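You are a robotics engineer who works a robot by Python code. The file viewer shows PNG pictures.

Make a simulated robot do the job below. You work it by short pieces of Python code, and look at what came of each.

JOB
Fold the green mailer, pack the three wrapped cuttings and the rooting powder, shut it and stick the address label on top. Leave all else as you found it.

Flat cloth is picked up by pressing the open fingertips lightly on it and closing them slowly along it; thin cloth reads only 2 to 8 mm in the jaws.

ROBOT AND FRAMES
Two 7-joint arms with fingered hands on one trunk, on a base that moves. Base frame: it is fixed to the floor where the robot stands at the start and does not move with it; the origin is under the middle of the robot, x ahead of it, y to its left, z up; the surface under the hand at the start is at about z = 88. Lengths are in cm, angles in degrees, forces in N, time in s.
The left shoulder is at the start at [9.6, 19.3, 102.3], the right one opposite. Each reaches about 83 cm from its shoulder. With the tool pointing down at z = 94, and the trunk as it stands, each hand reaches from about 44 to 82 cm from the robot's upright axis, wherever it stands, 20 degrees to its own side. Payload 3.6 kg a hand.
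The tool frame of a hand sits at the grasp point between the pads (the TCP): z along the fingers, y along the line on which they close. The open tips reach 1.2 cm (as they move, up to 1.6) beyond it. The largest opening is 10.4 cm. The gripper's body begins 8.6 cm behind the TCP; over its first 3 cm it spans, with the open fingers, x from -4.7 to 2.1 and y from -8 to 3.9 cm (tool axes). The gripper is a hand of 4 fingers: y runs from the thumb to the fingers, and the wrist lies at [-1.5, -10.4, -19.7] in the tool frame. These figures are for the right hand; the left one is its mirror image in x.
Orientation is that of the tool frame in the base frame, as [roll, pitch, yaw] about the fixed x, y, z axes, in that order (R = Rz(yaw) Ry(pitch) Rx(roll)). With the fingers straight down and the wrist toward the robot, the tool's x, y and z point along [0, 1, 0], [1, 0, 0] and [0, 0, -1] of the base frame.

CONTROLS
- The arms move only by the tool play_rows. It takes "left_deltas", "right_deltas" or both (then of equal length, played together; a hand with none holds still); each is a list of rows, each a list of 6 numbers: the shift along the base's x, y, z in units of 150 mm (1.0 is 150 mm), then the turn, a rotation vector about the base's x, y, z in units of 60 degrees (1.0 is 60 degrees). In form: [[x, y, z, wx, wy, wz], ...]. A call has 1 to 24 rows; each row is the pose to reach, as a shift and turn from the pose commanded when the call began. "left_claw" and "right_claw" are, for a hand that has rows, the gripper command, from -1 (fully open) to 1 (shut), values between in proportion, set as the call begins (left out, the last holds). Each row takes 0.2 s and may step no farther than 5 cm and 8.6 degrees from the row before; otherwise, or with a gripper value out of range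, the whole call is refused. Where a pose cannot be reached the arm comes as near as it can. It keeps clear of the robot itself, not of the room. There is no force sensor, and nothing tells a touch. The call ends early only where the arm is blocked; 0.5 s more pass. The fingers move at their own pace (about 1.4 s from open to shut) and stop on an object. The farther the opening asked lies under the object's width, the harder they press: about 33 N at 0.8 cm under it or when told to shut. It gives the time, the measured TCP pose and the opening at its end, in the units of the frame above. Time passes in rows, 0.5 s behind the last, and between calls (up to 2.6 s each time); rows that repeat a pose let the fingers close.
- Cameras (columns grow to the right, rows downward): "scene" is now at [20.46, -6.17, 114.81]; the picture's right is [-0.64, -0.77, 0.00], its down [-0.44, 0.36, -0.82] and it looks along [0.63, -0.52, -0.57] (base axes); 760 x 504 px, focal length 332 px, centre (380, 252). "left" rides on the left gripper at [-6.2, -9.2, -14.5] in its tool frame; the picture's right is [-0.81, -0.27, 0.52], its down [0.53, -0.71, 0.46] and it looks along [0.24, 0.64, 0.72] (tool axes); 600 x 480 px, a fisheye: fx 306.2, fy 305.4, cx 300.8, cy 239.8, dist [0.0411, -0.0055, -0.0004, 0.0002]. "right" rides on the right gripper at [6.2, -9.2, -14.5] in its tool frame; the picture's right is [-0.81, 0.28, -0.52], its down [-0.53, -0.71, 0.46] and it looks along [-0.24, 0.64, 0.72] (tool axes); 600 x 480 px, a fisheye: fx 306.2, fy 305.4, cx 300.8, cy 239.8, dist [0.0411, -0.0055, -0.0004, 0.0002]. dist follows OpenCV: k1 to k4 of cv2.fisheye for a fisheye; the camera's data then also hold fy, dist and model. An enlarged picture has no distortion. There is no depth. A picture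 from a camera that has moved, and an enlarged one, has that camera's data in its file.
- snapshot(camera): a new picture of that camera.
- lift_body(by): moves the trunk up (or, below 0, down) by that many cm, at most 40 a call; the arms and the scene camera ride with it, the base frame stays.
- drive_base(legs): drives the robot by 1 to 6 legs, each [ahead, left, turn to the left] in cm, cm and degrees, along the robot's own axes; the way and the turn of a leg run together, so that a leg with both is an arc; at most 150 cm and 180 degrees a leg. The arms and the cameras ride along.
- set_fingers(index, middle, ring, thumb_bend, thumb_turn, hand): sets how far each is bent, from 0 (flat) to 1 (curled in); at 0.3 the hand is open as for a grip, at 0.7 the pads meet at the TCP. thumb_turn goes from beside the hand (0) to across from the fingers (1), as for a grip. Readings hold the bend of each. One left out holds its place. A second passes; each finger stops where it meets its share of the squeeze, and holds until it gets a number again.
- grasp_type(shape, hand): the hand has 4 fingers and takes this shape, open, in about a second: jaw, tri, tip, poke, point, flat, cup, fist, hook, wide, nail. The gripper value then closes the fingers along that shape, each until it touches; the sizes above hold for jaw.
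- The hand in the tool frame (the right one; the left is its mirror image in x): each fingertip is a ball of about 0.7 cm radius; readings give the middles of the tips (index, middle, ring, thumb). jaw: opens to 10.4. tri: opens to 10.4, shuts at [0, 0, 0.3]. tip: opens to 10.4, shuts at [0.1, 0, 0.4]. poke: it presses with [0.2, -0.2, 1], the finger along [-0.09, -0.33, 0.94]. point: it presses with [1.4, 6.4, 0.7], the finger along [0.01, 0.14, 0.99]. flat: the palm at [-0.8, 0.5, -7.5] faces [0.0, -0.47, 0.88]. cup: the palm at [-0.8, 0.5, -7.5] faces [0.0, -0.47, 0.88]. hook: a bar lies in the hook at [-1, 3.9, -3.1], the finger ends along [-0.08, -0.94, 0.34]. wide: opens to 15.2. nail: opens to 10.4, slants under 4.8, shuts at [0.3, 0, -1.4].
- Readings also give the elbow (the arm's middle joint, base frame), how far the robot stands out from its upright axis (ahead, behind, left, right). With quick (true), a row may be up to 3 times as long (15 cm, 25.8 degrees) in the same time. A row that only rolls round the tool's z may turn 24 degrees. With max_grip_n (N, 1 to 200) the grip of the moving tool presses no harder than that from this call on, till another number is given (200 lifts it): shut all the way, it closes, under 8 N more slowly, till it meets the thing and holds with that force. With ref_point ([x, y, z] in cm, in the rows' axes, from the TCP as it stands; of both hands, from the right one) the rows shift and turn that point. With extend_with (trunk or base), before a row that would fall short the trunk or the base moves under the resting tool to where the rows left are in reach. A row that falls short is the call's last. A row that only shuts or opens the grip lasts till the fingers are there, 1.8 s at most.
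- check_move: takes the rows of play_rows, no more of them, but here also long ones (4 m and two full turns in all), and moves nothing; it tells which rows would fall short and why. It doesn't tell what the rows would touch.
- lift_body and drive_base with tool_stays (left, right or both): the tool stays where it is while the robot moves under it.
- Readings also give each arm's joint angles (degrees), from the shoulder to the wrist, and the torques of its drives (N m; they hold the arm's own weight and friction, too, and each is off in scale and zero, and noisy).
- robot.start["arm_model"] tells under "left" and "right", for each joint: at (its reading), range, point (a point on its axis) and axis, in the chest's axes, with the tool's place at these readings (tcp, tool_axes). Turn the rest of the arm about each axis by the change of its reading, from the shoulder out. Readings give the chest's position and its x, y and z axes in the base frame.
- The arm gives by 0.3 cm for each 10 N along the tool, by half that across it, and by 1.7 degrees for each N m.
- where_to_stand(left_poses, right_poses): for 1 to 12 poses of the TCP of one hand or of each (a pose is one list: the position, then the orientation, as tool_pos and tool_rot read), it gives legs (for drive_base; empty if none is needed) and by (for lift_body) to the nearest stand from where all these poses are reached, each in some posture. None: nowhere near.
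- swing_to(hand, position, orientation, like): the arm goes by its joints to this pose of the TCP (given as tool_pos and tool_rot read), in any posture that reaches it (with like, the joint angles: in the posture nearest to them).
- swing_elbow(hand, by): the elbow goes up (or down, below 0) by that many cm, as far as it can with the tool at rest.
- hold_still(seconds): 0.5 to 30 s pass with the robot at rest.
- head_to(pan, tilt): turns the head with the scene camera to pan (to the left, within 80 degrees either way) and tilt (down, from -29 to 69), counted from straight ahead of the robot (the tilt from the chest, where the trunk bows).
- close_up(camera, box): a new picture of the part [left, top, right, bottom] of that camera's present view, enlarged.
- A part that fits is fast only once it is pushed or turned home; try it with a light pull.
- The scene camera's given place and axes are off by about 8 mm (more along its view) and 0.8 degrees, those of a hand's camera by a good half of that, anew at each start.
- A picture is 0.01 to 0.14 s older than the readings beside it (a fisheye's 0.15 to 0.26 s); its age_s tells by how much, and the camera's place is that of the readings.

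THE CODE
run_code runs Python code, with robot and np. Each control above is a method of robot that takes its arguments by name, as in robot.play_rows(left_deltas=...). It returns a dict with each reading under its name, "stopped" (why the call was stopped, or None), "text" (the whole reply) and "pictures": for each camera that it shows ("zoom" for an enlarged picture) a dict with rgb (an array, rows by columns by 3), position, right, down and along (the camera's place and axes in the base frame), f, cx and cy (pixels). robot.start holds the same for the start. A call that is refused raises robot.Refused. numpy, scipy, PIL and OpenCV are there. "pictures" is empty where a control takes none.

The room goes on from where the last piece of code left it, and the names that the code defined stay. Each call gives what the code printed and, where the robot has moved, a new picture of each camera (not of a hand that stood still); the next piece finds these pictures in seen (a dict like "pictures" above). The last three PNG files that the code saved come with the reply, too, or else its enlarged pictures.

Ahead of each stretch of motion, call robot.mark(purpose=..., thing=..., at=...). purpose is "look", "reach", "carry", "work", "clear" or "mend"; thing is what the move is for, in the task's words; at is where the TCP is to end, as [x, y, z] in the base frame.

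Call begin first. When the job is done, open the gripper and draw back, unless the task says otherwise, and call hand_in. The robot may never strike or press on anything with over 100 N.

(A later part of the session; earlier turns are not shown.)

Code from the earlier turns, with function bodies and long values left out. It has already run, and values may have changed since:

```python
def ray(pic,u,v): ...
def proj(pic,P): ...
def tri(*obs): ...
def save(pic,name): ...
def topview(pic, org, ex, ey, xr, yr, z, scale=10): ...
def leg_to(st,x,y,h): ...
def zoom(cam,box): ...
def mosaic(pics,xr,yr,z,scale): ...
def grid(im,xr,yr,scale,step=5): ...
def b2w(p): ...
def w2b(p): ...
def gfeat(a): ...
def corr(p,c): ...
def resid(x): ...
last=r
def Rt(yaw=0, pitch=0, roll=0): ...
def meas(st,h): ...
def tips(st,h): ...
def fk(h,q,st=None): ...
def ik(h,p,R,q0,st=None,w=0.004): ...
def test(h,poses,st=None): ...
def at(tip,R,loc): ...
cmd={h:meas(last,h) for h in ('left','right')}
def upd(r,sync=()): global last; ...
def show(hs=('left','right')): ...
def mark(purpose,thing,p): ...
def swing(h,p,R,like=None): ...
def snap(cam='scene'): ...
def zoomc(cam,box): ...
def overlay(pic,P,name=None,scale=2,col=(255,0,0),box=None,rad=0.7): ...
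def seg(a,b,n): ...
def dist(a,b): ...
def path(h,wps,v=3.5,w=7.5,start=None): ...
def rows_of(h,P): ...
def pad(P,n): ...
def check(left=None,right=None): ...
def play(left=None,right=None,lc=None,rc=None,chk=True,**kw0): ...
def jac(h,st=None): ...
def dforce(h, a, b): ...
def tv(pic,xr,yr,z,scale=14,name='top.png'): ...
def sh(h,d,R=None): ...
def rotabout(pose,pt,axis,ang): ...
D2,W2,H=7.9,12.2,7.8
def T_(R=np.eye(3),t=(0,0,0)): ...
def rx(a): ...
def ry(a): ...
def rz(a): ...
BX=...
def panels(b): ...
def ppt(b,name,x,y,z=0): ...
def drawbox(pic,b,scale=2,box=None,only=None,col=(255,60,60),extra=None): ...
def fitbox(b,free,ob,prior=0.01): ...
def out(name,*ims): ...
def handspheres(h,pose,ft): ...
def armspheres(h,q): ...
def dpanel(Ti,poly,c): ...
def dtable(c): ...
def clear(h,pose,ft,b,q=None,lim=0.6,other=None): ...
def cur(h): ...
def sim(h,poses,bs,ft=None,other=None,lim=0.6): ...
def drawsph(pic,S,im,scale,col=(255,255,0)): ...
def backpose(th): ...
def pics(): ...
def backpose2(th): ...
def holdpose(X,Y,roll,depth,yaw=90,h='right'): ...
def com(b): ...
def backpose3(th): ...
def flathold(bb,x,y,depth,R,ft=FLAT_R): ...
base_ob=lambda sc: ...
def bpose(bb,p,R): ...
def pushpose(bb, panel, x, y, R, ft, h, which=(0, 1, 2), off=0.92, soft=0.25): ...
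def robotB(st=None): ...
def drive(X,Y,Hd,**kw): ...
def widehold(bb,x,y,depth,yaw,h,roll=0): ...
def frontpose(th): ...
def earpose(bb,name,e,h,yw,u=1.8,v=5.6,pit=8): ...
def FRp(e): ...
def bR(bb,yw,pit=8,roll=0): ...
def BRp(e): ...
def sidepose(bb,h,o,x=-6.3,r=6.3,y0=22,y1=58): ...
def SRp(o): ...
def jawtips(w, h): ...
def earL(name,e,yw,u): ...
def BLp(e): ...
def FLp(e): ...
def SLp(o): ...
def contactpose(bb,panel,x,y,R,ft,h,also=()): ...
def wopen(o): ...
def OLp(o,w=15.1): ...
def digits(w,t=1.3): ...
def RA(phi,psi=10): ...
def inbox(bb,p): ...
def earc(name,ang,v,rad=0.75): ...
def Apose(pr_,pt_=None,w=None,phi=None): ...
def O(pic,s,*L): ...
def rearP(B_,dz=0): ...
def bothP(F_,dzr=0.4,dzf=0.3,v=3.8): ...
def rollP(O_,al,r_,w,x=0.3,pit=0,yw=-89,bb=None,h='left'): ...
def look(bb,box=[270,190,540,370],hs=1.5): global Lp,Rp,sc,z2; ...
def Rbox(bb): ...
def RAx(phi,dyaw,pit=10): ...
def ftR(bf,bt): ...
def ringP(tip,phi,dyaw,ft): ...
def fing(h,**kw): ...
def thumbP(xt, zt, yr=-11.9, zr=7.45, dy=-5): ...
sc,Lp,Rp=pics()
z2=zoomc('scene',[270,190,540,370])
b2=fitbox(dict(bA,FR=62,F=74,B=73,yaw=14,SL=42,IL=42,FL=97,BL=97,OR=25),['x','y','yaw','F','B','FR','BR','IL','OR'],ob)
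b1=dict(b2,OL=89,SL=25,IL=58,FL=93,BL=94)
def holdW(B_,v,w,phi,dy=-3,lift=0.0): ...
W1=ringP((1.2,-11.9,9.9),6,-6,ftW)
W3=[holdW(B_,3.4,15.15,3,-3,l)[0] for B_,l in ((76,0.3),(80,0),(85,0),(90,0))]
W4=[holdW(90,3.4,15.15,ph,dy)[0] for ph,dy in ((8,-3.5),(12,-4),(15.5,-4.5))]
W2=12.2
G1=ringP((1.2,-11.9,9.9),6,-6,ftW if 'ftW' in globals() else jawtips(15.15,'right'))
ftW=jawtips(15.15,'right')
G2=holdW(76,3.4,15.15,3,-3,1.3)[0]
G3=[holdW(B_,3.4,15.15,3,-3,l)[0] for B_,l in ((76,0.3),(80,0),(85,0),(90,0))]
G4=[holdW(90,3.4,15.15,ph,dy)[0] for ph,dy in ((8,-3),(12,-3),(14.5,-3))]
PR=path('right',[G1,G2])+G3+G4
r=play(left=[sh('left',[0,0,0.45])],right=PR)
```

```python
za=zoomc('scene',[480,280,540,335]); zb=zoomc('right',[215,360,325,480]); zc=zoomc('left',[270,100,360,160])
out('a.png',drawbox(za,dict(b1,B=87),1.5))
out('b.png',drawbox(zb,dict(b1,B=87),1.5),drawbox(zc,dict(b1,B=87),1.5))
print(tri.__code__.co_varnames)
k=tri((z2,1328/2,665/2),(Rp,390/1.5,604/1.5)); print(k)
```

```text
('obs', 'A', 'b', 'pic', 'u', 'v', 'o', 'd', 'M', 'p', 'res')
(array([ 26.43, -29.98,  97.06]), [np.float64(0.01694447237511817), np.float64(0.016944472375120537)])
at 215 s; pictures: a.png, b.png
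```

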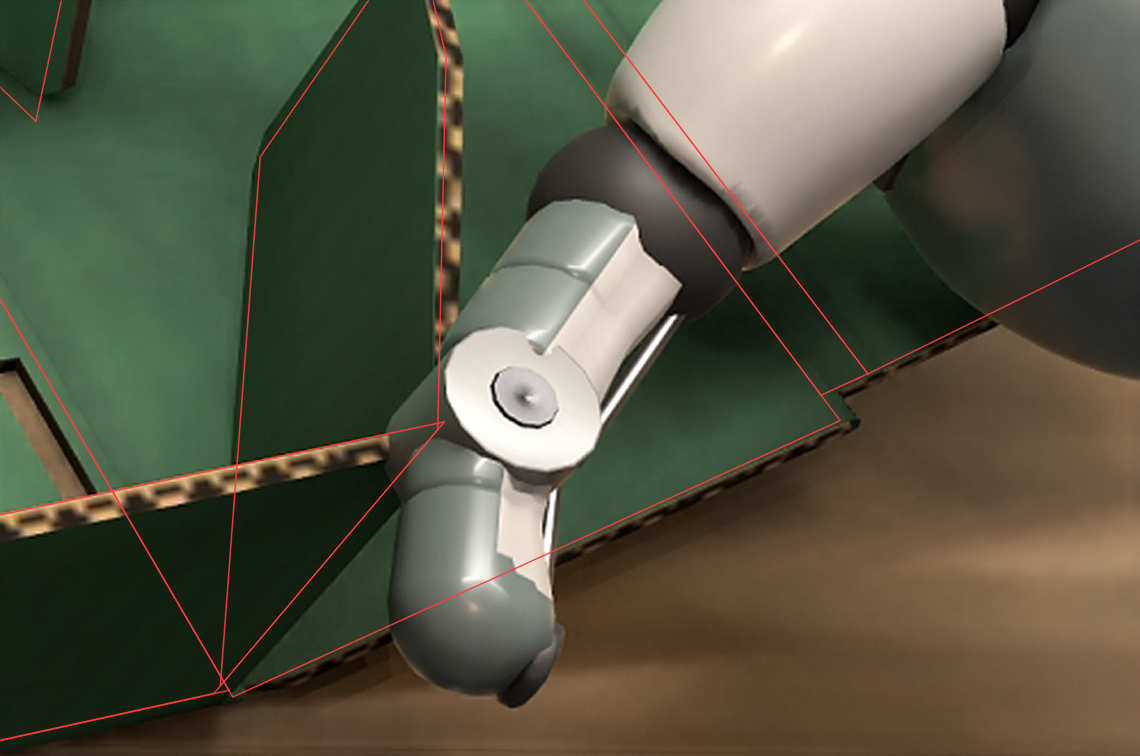

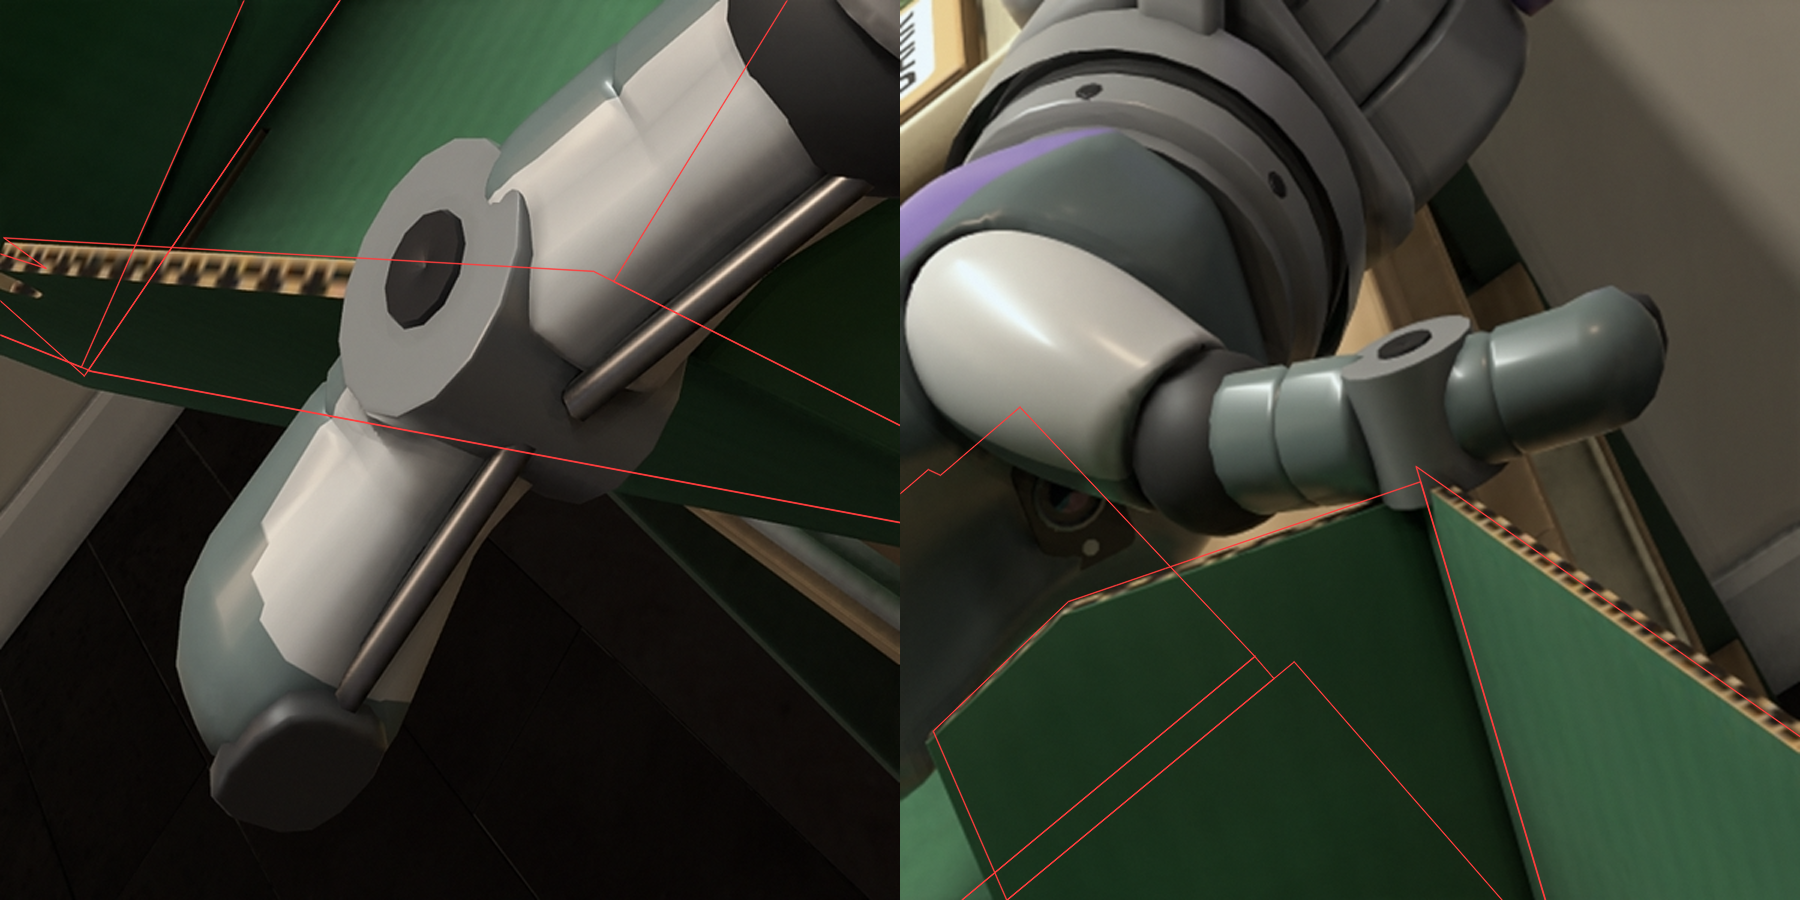

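```python
print(inbox(b1,w2b(k[0])))
p,R=meas(last,'right'); print((w2b(k[0])-p)@R)
G=[holdW(90,v,15.15,ph,dy)[0] for v,ph,dy in ((3.6,8,-3),(4.3,8,-2.5),(4.3,12,-2.5),(4.3,14.5,-2.5))]
for P in G: print(inbox(b1,P[0]),[inbox(b1,P[0]+P[1]@t) for t in ftW[[2,3]]])
r=play(right=G)
show(('right',)); print([inbox(b1,t) for t in tips(last,'right')], last['right_fingertips'])
look(dict(b1,B=87))
```

```text
[-10.74 -12.11   8.84]
[ 1.4  -6.47 -2.69]
[-4.1  -9.47  8.8 ] [array([  4.39, -11.75,   7.53]), array([-12.39, -10.67,   7.97])]
[-4.8  -9.55  8.76] [array([  3.71, -11.75,   7.49]), array([-13.08, -10.82,   7.92])]
[-4.89 -9.65  8.16] [array([  3.71, -11.75,   7.49]), array([-13.09, -11.02,   6.77])]
[-4.93 -9.71  7.79] [array([  3.71, -11.75,   7.49]), array([-13.04, -11.15,   6.05])]
right tcp [45.12  5.04 96.27] dev [ 0.17 -0.07  0.26] rot dev [-0.05 -0.35  0.09] w 15.16 bend [0.14, 0.16, 0.13, 0.0, 1.0]
   tips [[53.0, 5.8, 99.3], [53.5, 5.7, 97.6], [54.1, 5.2, 96.0], [37.6, 1.4, 94.3]]
   q [47.3, 40.2, -26.5, 74.6, 139.6, -56.7, -24.6] tau [10.73, 5.9, 4.7, 3.64, 0.31, -0.13, 0.03] elbow [ 11.33 -19.81 100.27]
[array([  3.06, -11.11,  11.05]), array([  3.51, -11.29,   9.39]), array([  3.9 , -11.97,   7.74]), array([-12.95, -11.44,   6.06])] [[0.67, 8.34, -1.46], [-1.05, 8.36, -1.32], [-2.84, 8.32, -1.68], [-0.16, -8.41, -1.58]]
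at 216 s; pictures: scene, right, a.png, b.png
```

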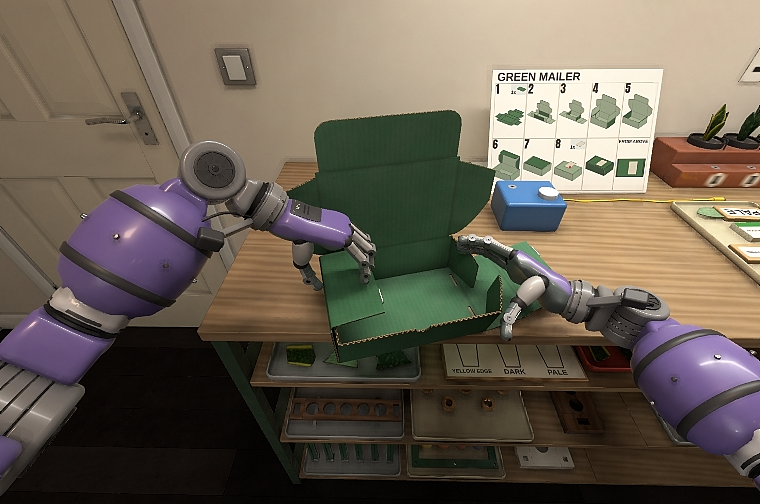

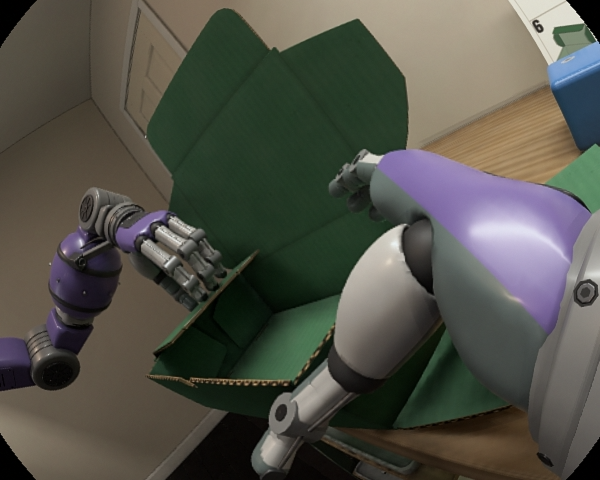

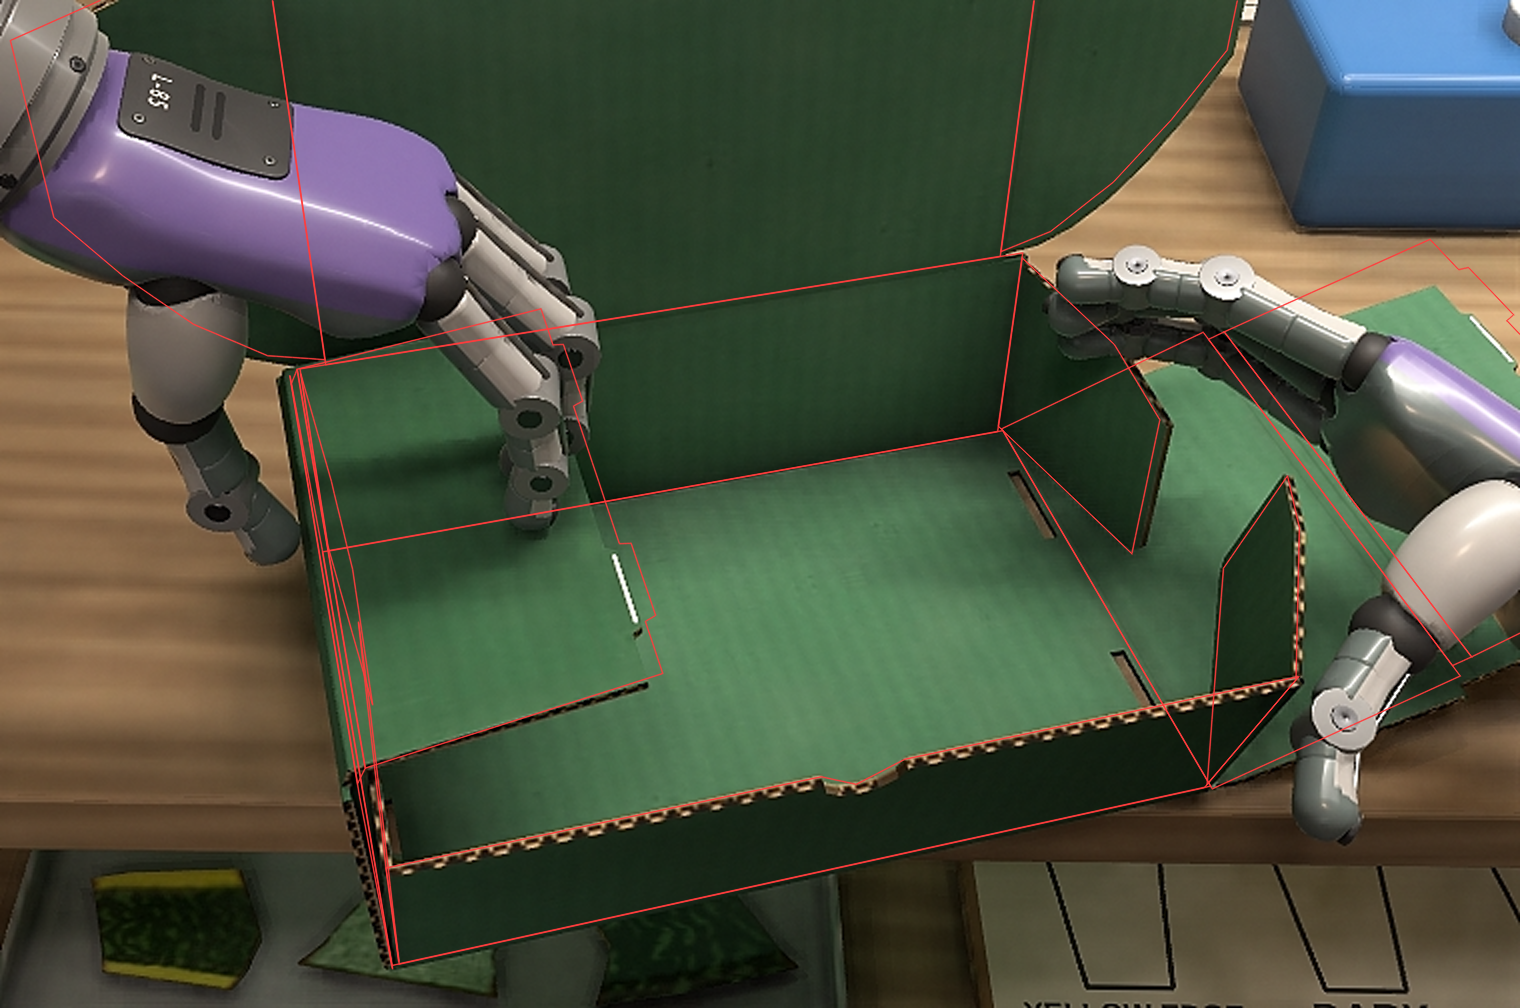

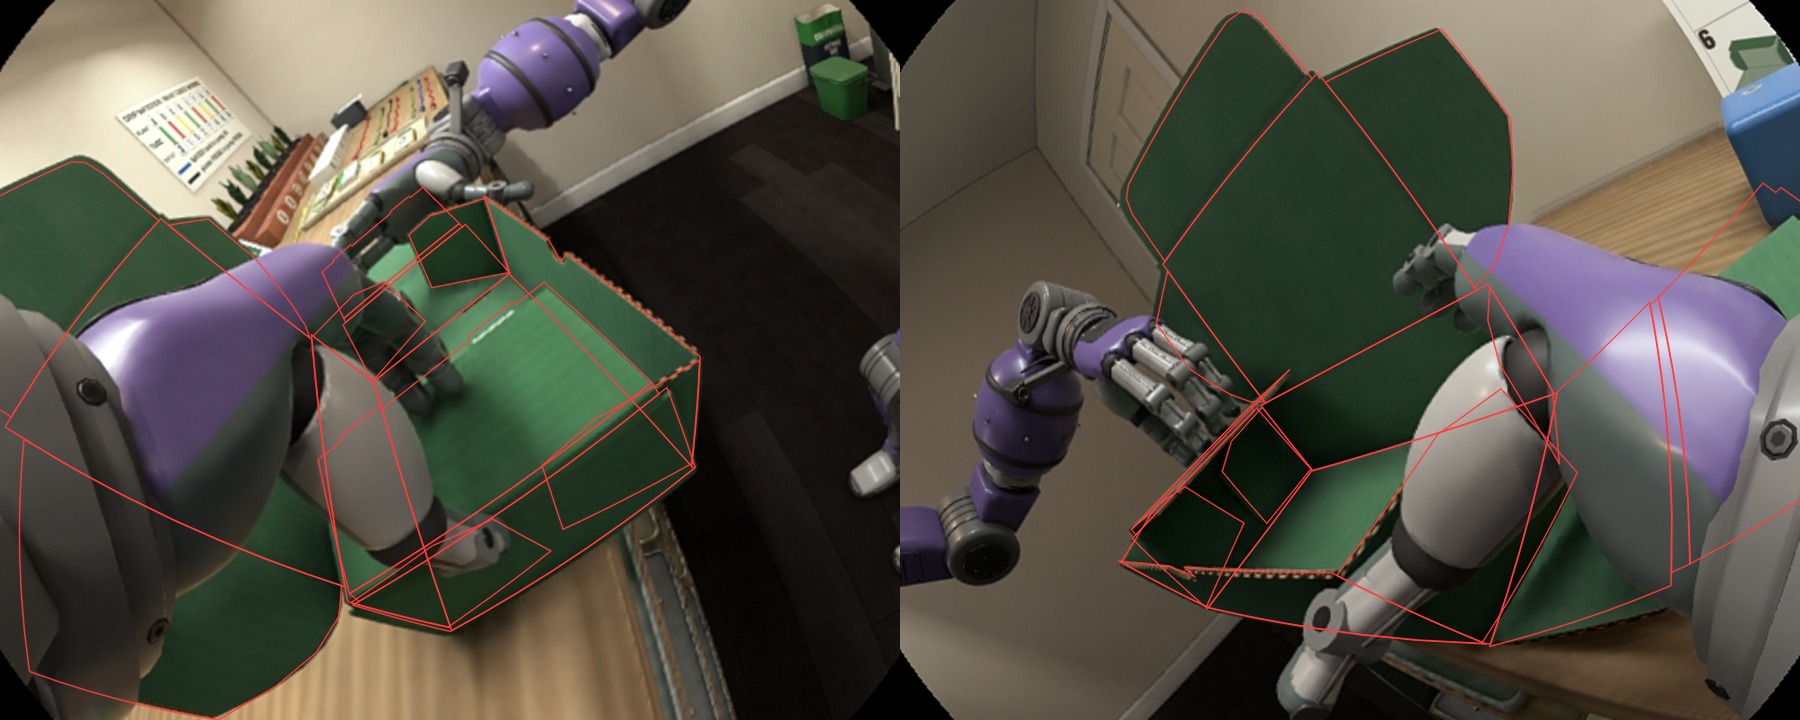

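```python
G=[]
for w,ph,v in ((13.5,15.5,4.2),(12.0,17,4.05)):
    P,ft=holdW(90,v,w,ph,-3.5); G.append(P); print(inbox(b1,P[0]),[inbox(b1,P[0]+P[1]@t) for t in ft[[2,3]]],clear('right',P,ft,dict(b1,B=88,F=82,OR=12),lim=0.5))
r=play(right=G,rc=1-2*12.0/15.2)
show(); print([inbox(b1,t) for t in tips(last,'right')], last['right_fingertips'])
look(dict(b1,B=88,F=81,OR=12))
```

```text
[ -4.05 -10.28   7.98] [array([  3.81, -11.75,   7.49]), array([-11.31, -10.88,   6.19])] ['BR:f2_75 -0.2out']
[ -3.23 -10.76   8.08] [array([  3.95, -11.75,   7.5 ]), array([ -9.69, -10.91,   6.23])] ['F:th_100 -0.0out', 'FR:th_75 0.2out', 'BR:f2_75 -0.0out']
left tcp [44.63 25.67 97.93] dev [0.   0.24 0.08] rot dev [-0.08 -0.21  0.11] w 5.58 bend [0.48, 0.49, 0.48, 0.49, 1.0]
   tips [[44.4, 22.1, 98.2], [46.1, 22.3, 98.2], [47.8, 22.4, 98.6], [44.2, 29.1, 97.0]]
   q [72.9, 29.0, -36.0, 88.6, 85.5, -82.1, -45.7] tau [15.86, 1.9, 5.03, 3.27, 0.45, 0.28, -0.14] elbow [ 20.27  51.77 105.25]
right tcp [46.81  4.45 96.33] dev [-0.05 -0.08  0.03] rot dev [-0.05 -0.04 -0.15] w 13.5 bend [0.24, 0.23, 0.22, 0.0, 1.0]
   tips [[53.4, 5.6, 99.1], [53.9, 5.5, 97.3], [54.4, 5.1, 96.0], [40.1, 2.1, 94.3]]
   q [50.5, 37.7, -25.7, 68.5, 139.4, -59.7, -27.4] tau [11.54, 6.02, 4.74, 4.31, 0.33, -0.04, 0.01] elbow [ 12.84 -18.66  99.94]
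[array([  3.37, -11.4 ,  10.85]), array([  3.87, -11.58,   9.13]), array([  4.21, -12.08,   7.82]), array([-10.34, -11.4 ,   6.08])] [[0.6, 7.18, -0.62], [-1.2, 7.16, -0.47], [-2.62, 7.12, -0.71], [-0.03, -7.32, -0.65]]
at 218 s; pictures: scene, right, a.png, b.png
```

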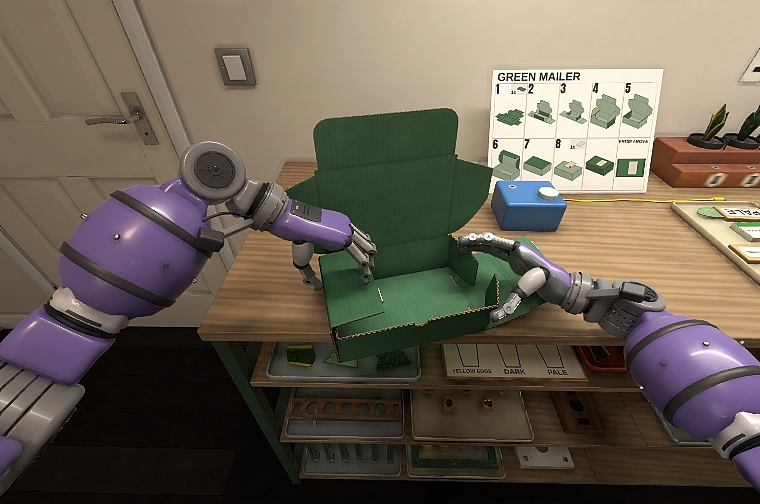

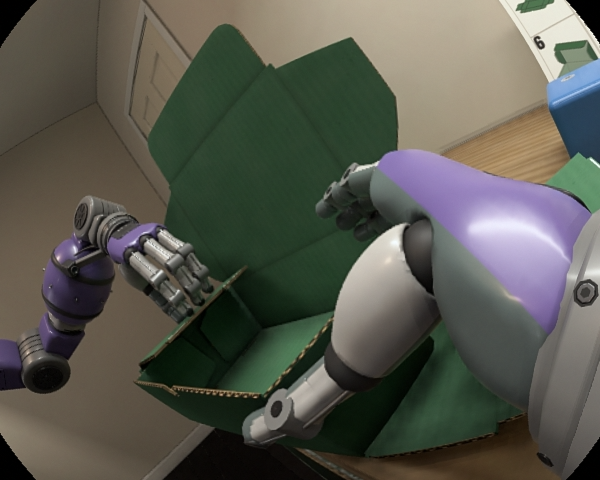

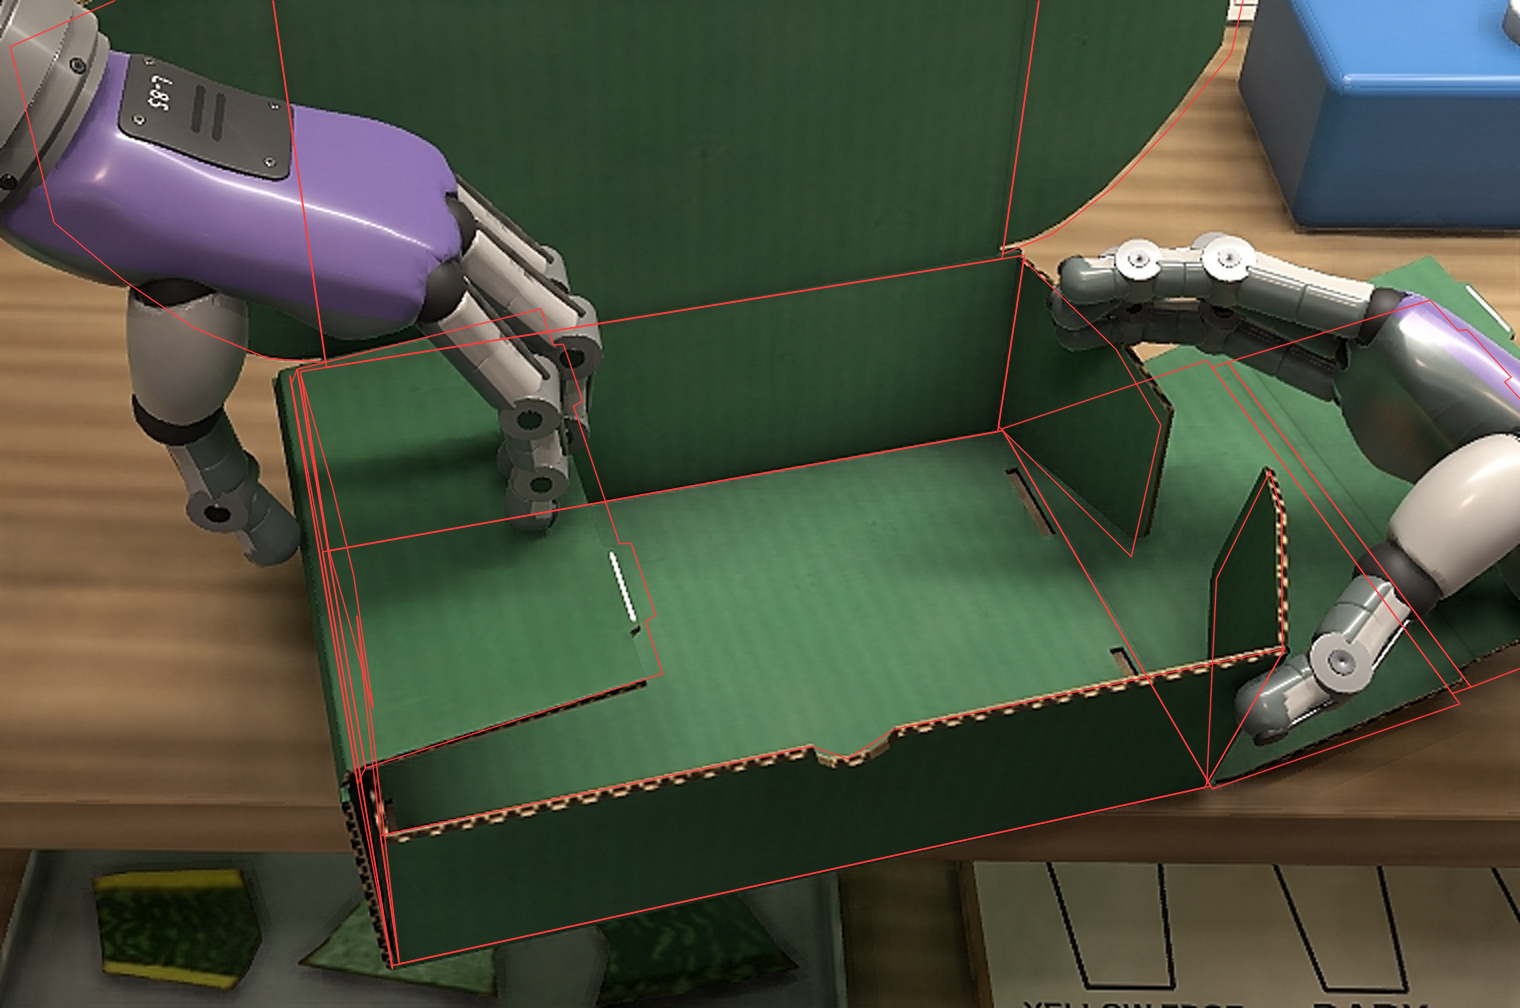

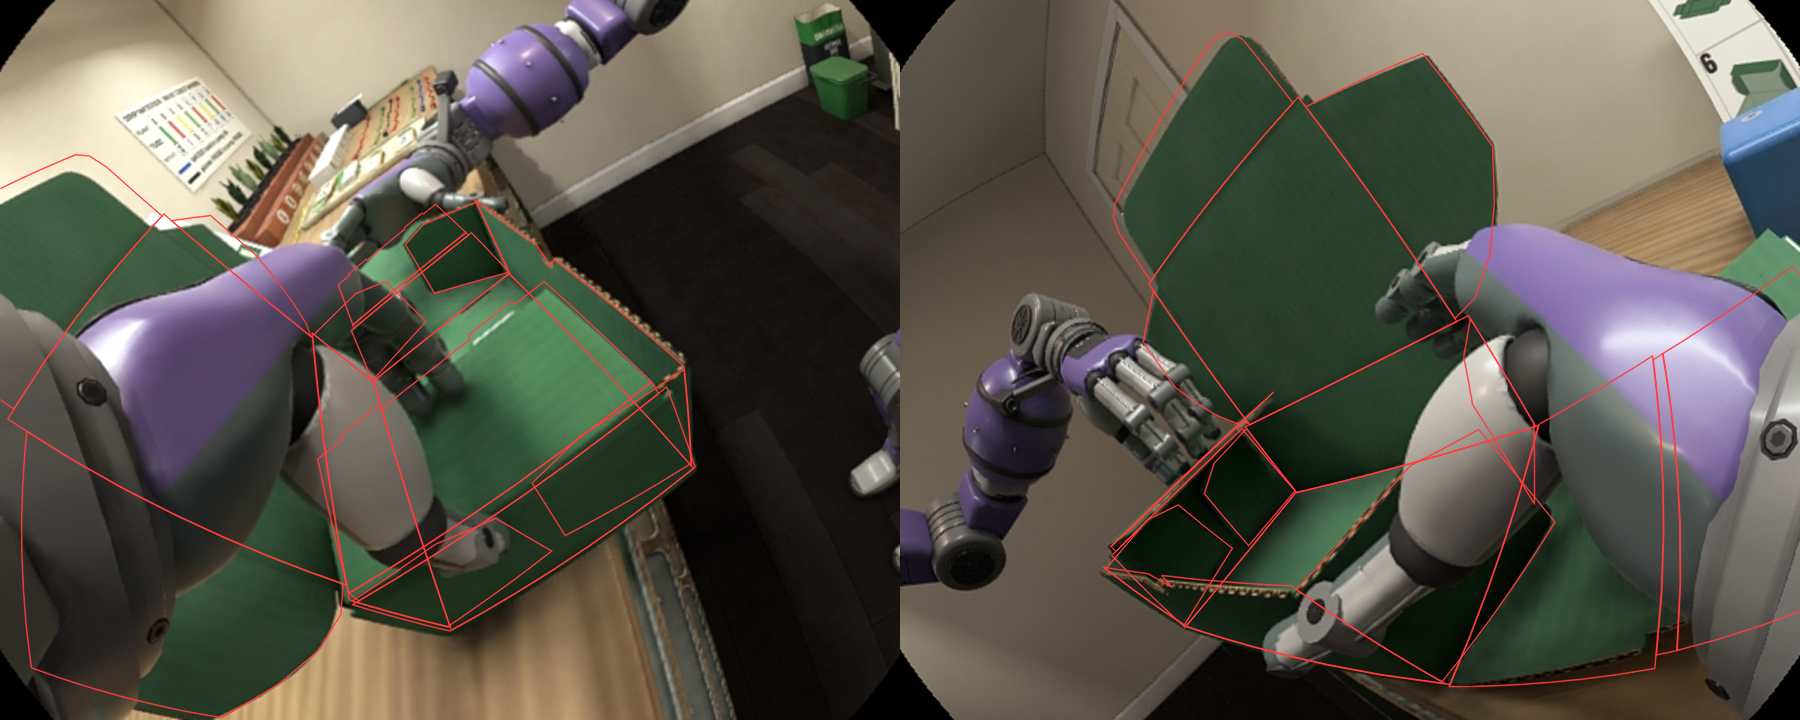

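```python
look(dict(b1,B=87,F=86,OR=14))
```

```text
at 219 s; pictures: a.png, b.png
```

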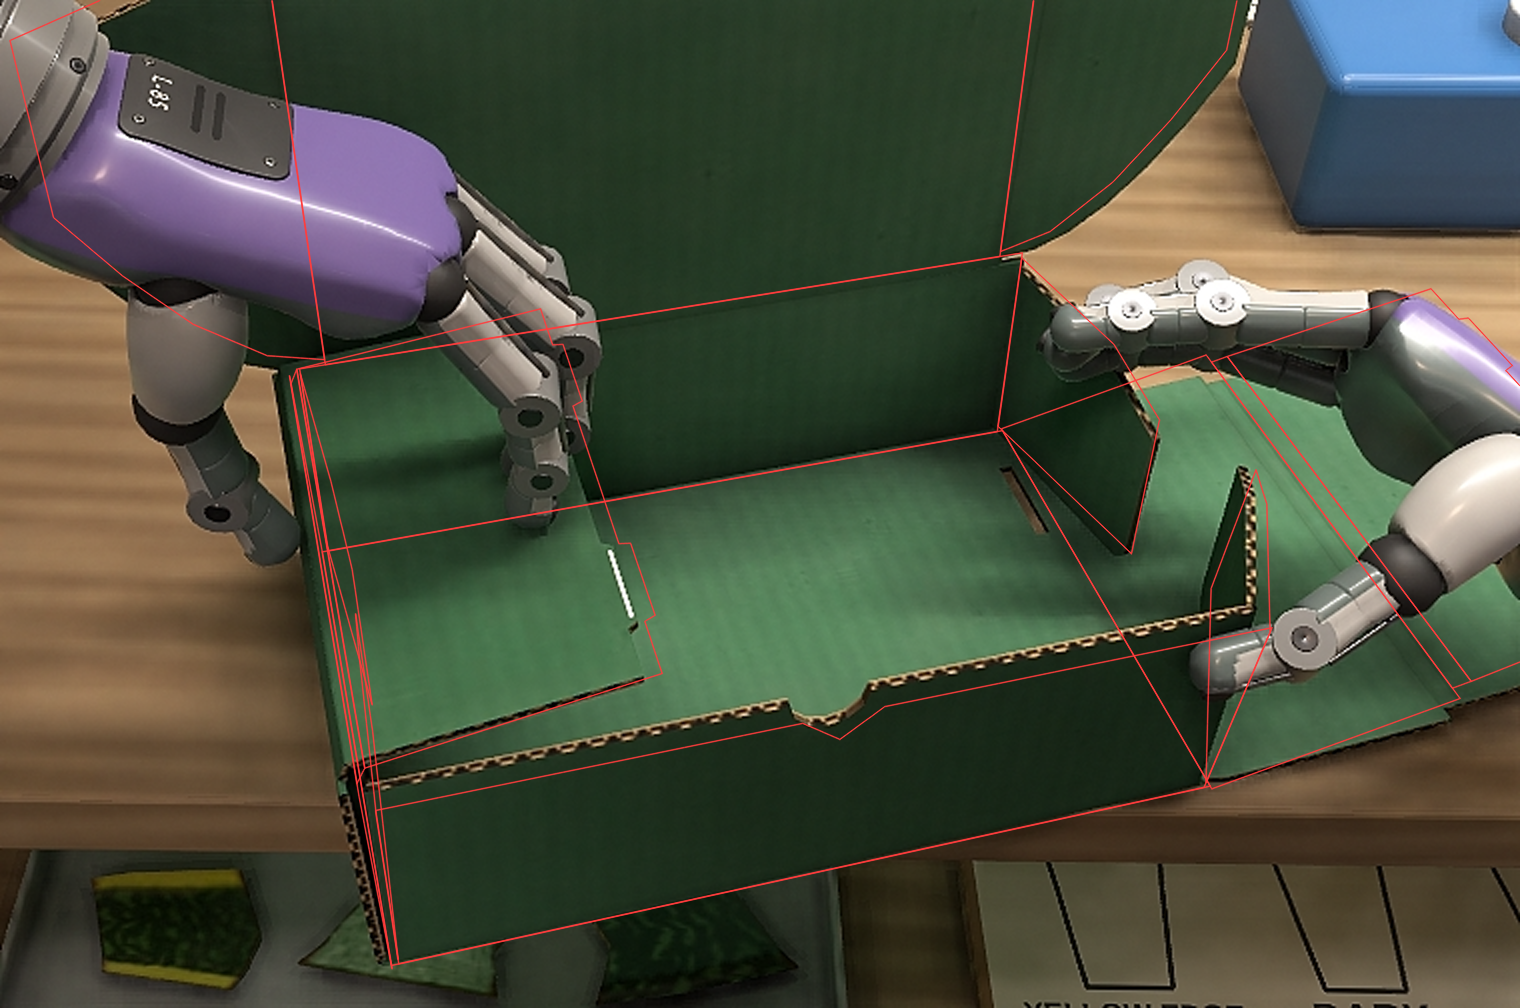

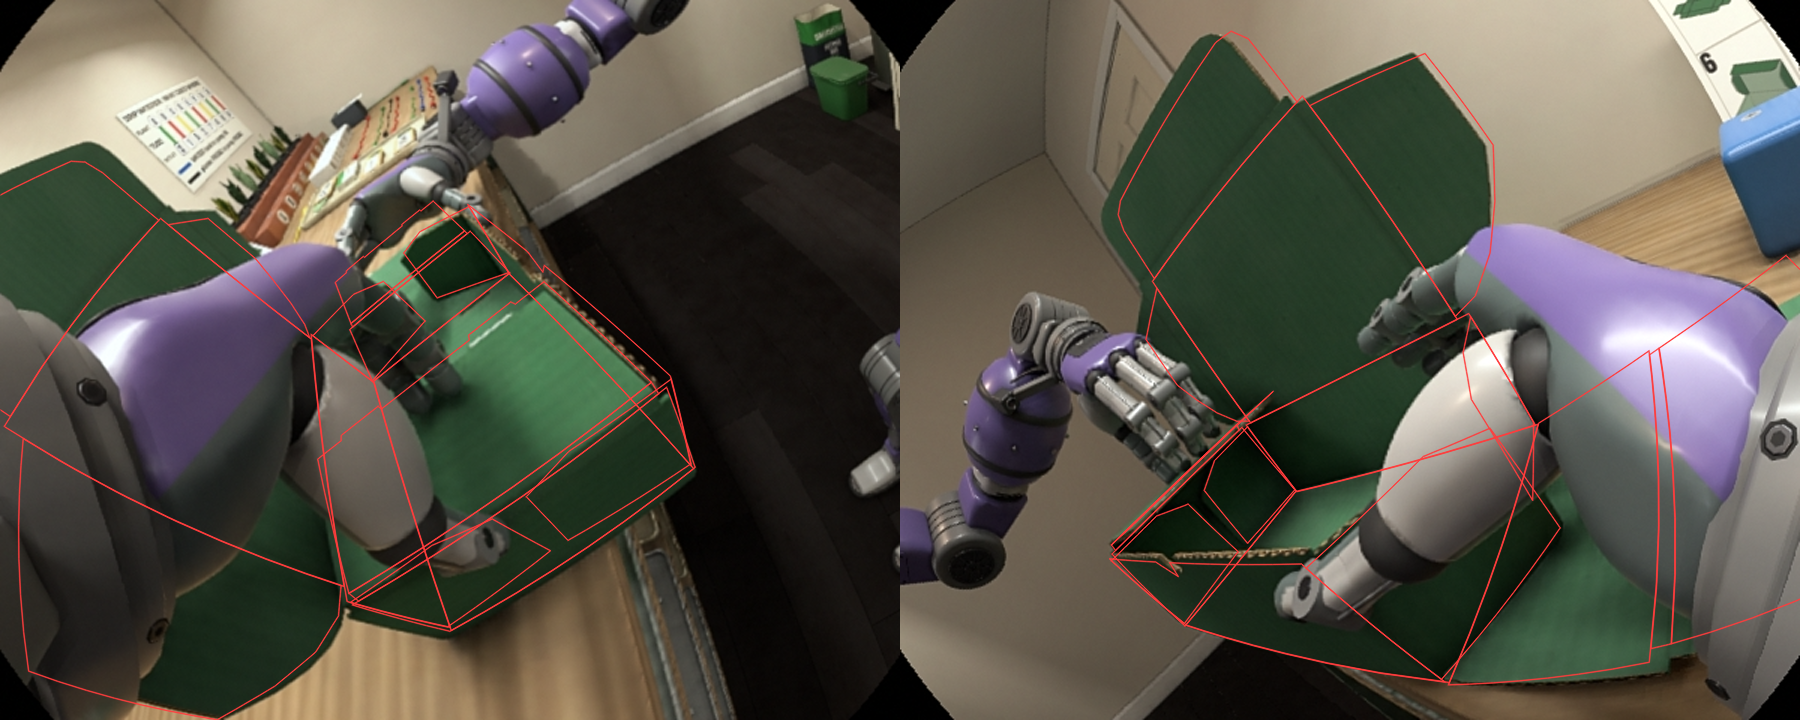

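```python
b1=dict(b1,y=b1['y']+0.15,F=89,B=89,OR=12,FR=64,BR=78)
def tcpL(x,y,z,pit,yw=-90,bb=None):
    bb=b1 if bb is None else bb
    return (ppt(bb,'base',x,y,z),bR(bb,yw,pit))
print(inbox(b1,cmd['left'][0]))
G=[tcpL(0.0,10.0,8.5,10,-95),tcpL(0.0,9.95,7.3,9,-92),tcpL(0,9.95,6.2,8),tcpL(0,9.9,5.3,7)]
ft=jawtips(5.6,'left')
for P in G: print([inbox(b1,P[0]+P[1]@t) for t in ft[[1,3]]],clear('left',P,ft,dict(b1,OL=90,SL=55,IL=70),lim=0.3))
mark('work','left inner wall of the mailer (roll it down over the ears)',G[-1][0])
r=play(left=G)
show(); print([inbox(b1,t) for t in tips(last,'left')])
look(dict(b1,OL=90,SL=55,IL=72))
```

```text
[-0.11  9.87  9.63]
[array([0.81, 6.37, 8.68]), array([ 0.25, 13.4 ,  7.57])] ['OL:th_100 0.3out']
[array([1.  , 6.37, 7.42]), array([ 0.07, 13.37,  6.42])] ['OL:th_100 0.2out']
[array([1.12, 6.4 , 6.26]), array([-0.05, 13.39,  5.38])] ['OL:th_100 0.2out']
[array([1.12, 6.35, 5.29]), array([-0.05, 13.35,  4.54])] ['OL:th_100 0.2out', 'IL:f1_100 -0.2out']
left tcp [44.66 25.48 93.72] dev [-0.07 -0.    0.2 ] rot dev [-0.1  -0.03  0.05] w 5.62 bend [0.48, 0.49, 0.48, 0.49, 1.0]
   tips [[45.1, 21.9, 93.8], [46.6, 22.4, 93.8], [48.3, 22.7, 94.2], [43.7, 28.9, 92.9]]
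   q [68.3, 29.7, -38.0, 91.3, 77.3, -76.2, -38.9] tau [15.44, 1.82, 4.76, 3.82, 0.29, 0.12, -0.1] elbow [ 18.82  51.97 103.32]
right tcp [46.8   4.45 96.32] dev [-0.06 -0.08  0.02] rot dev [-0.11 -0.02 -0.06] w 9.23 bend [0.36, 0.37, 0.39, 0.33, 0.98]
   tips [[51.1, 6.2, 98.3], [51.8, 5.9, 96.6], [52.0, 5.3, 95.3], [41.5, 3.4, 94.7]]
   q [50.5, 37.8, -25.7, 68.6, 139.3, -59.7, -27.3] tau [11.34, 5.91, 4.64, 4.24, 0.37, 0.18, 0.04] elbow [ 12.84 -18.66  99.94]
[array([-0.57,  6.37,  5.55]), array([1.02, 6.4 , 5.56]), array([2.74, 6.3 , 5.95]), array([-0.1 , 13.44,  4.72])]
at 220 s; pictures: scene, right, left, a.png, b.png
```

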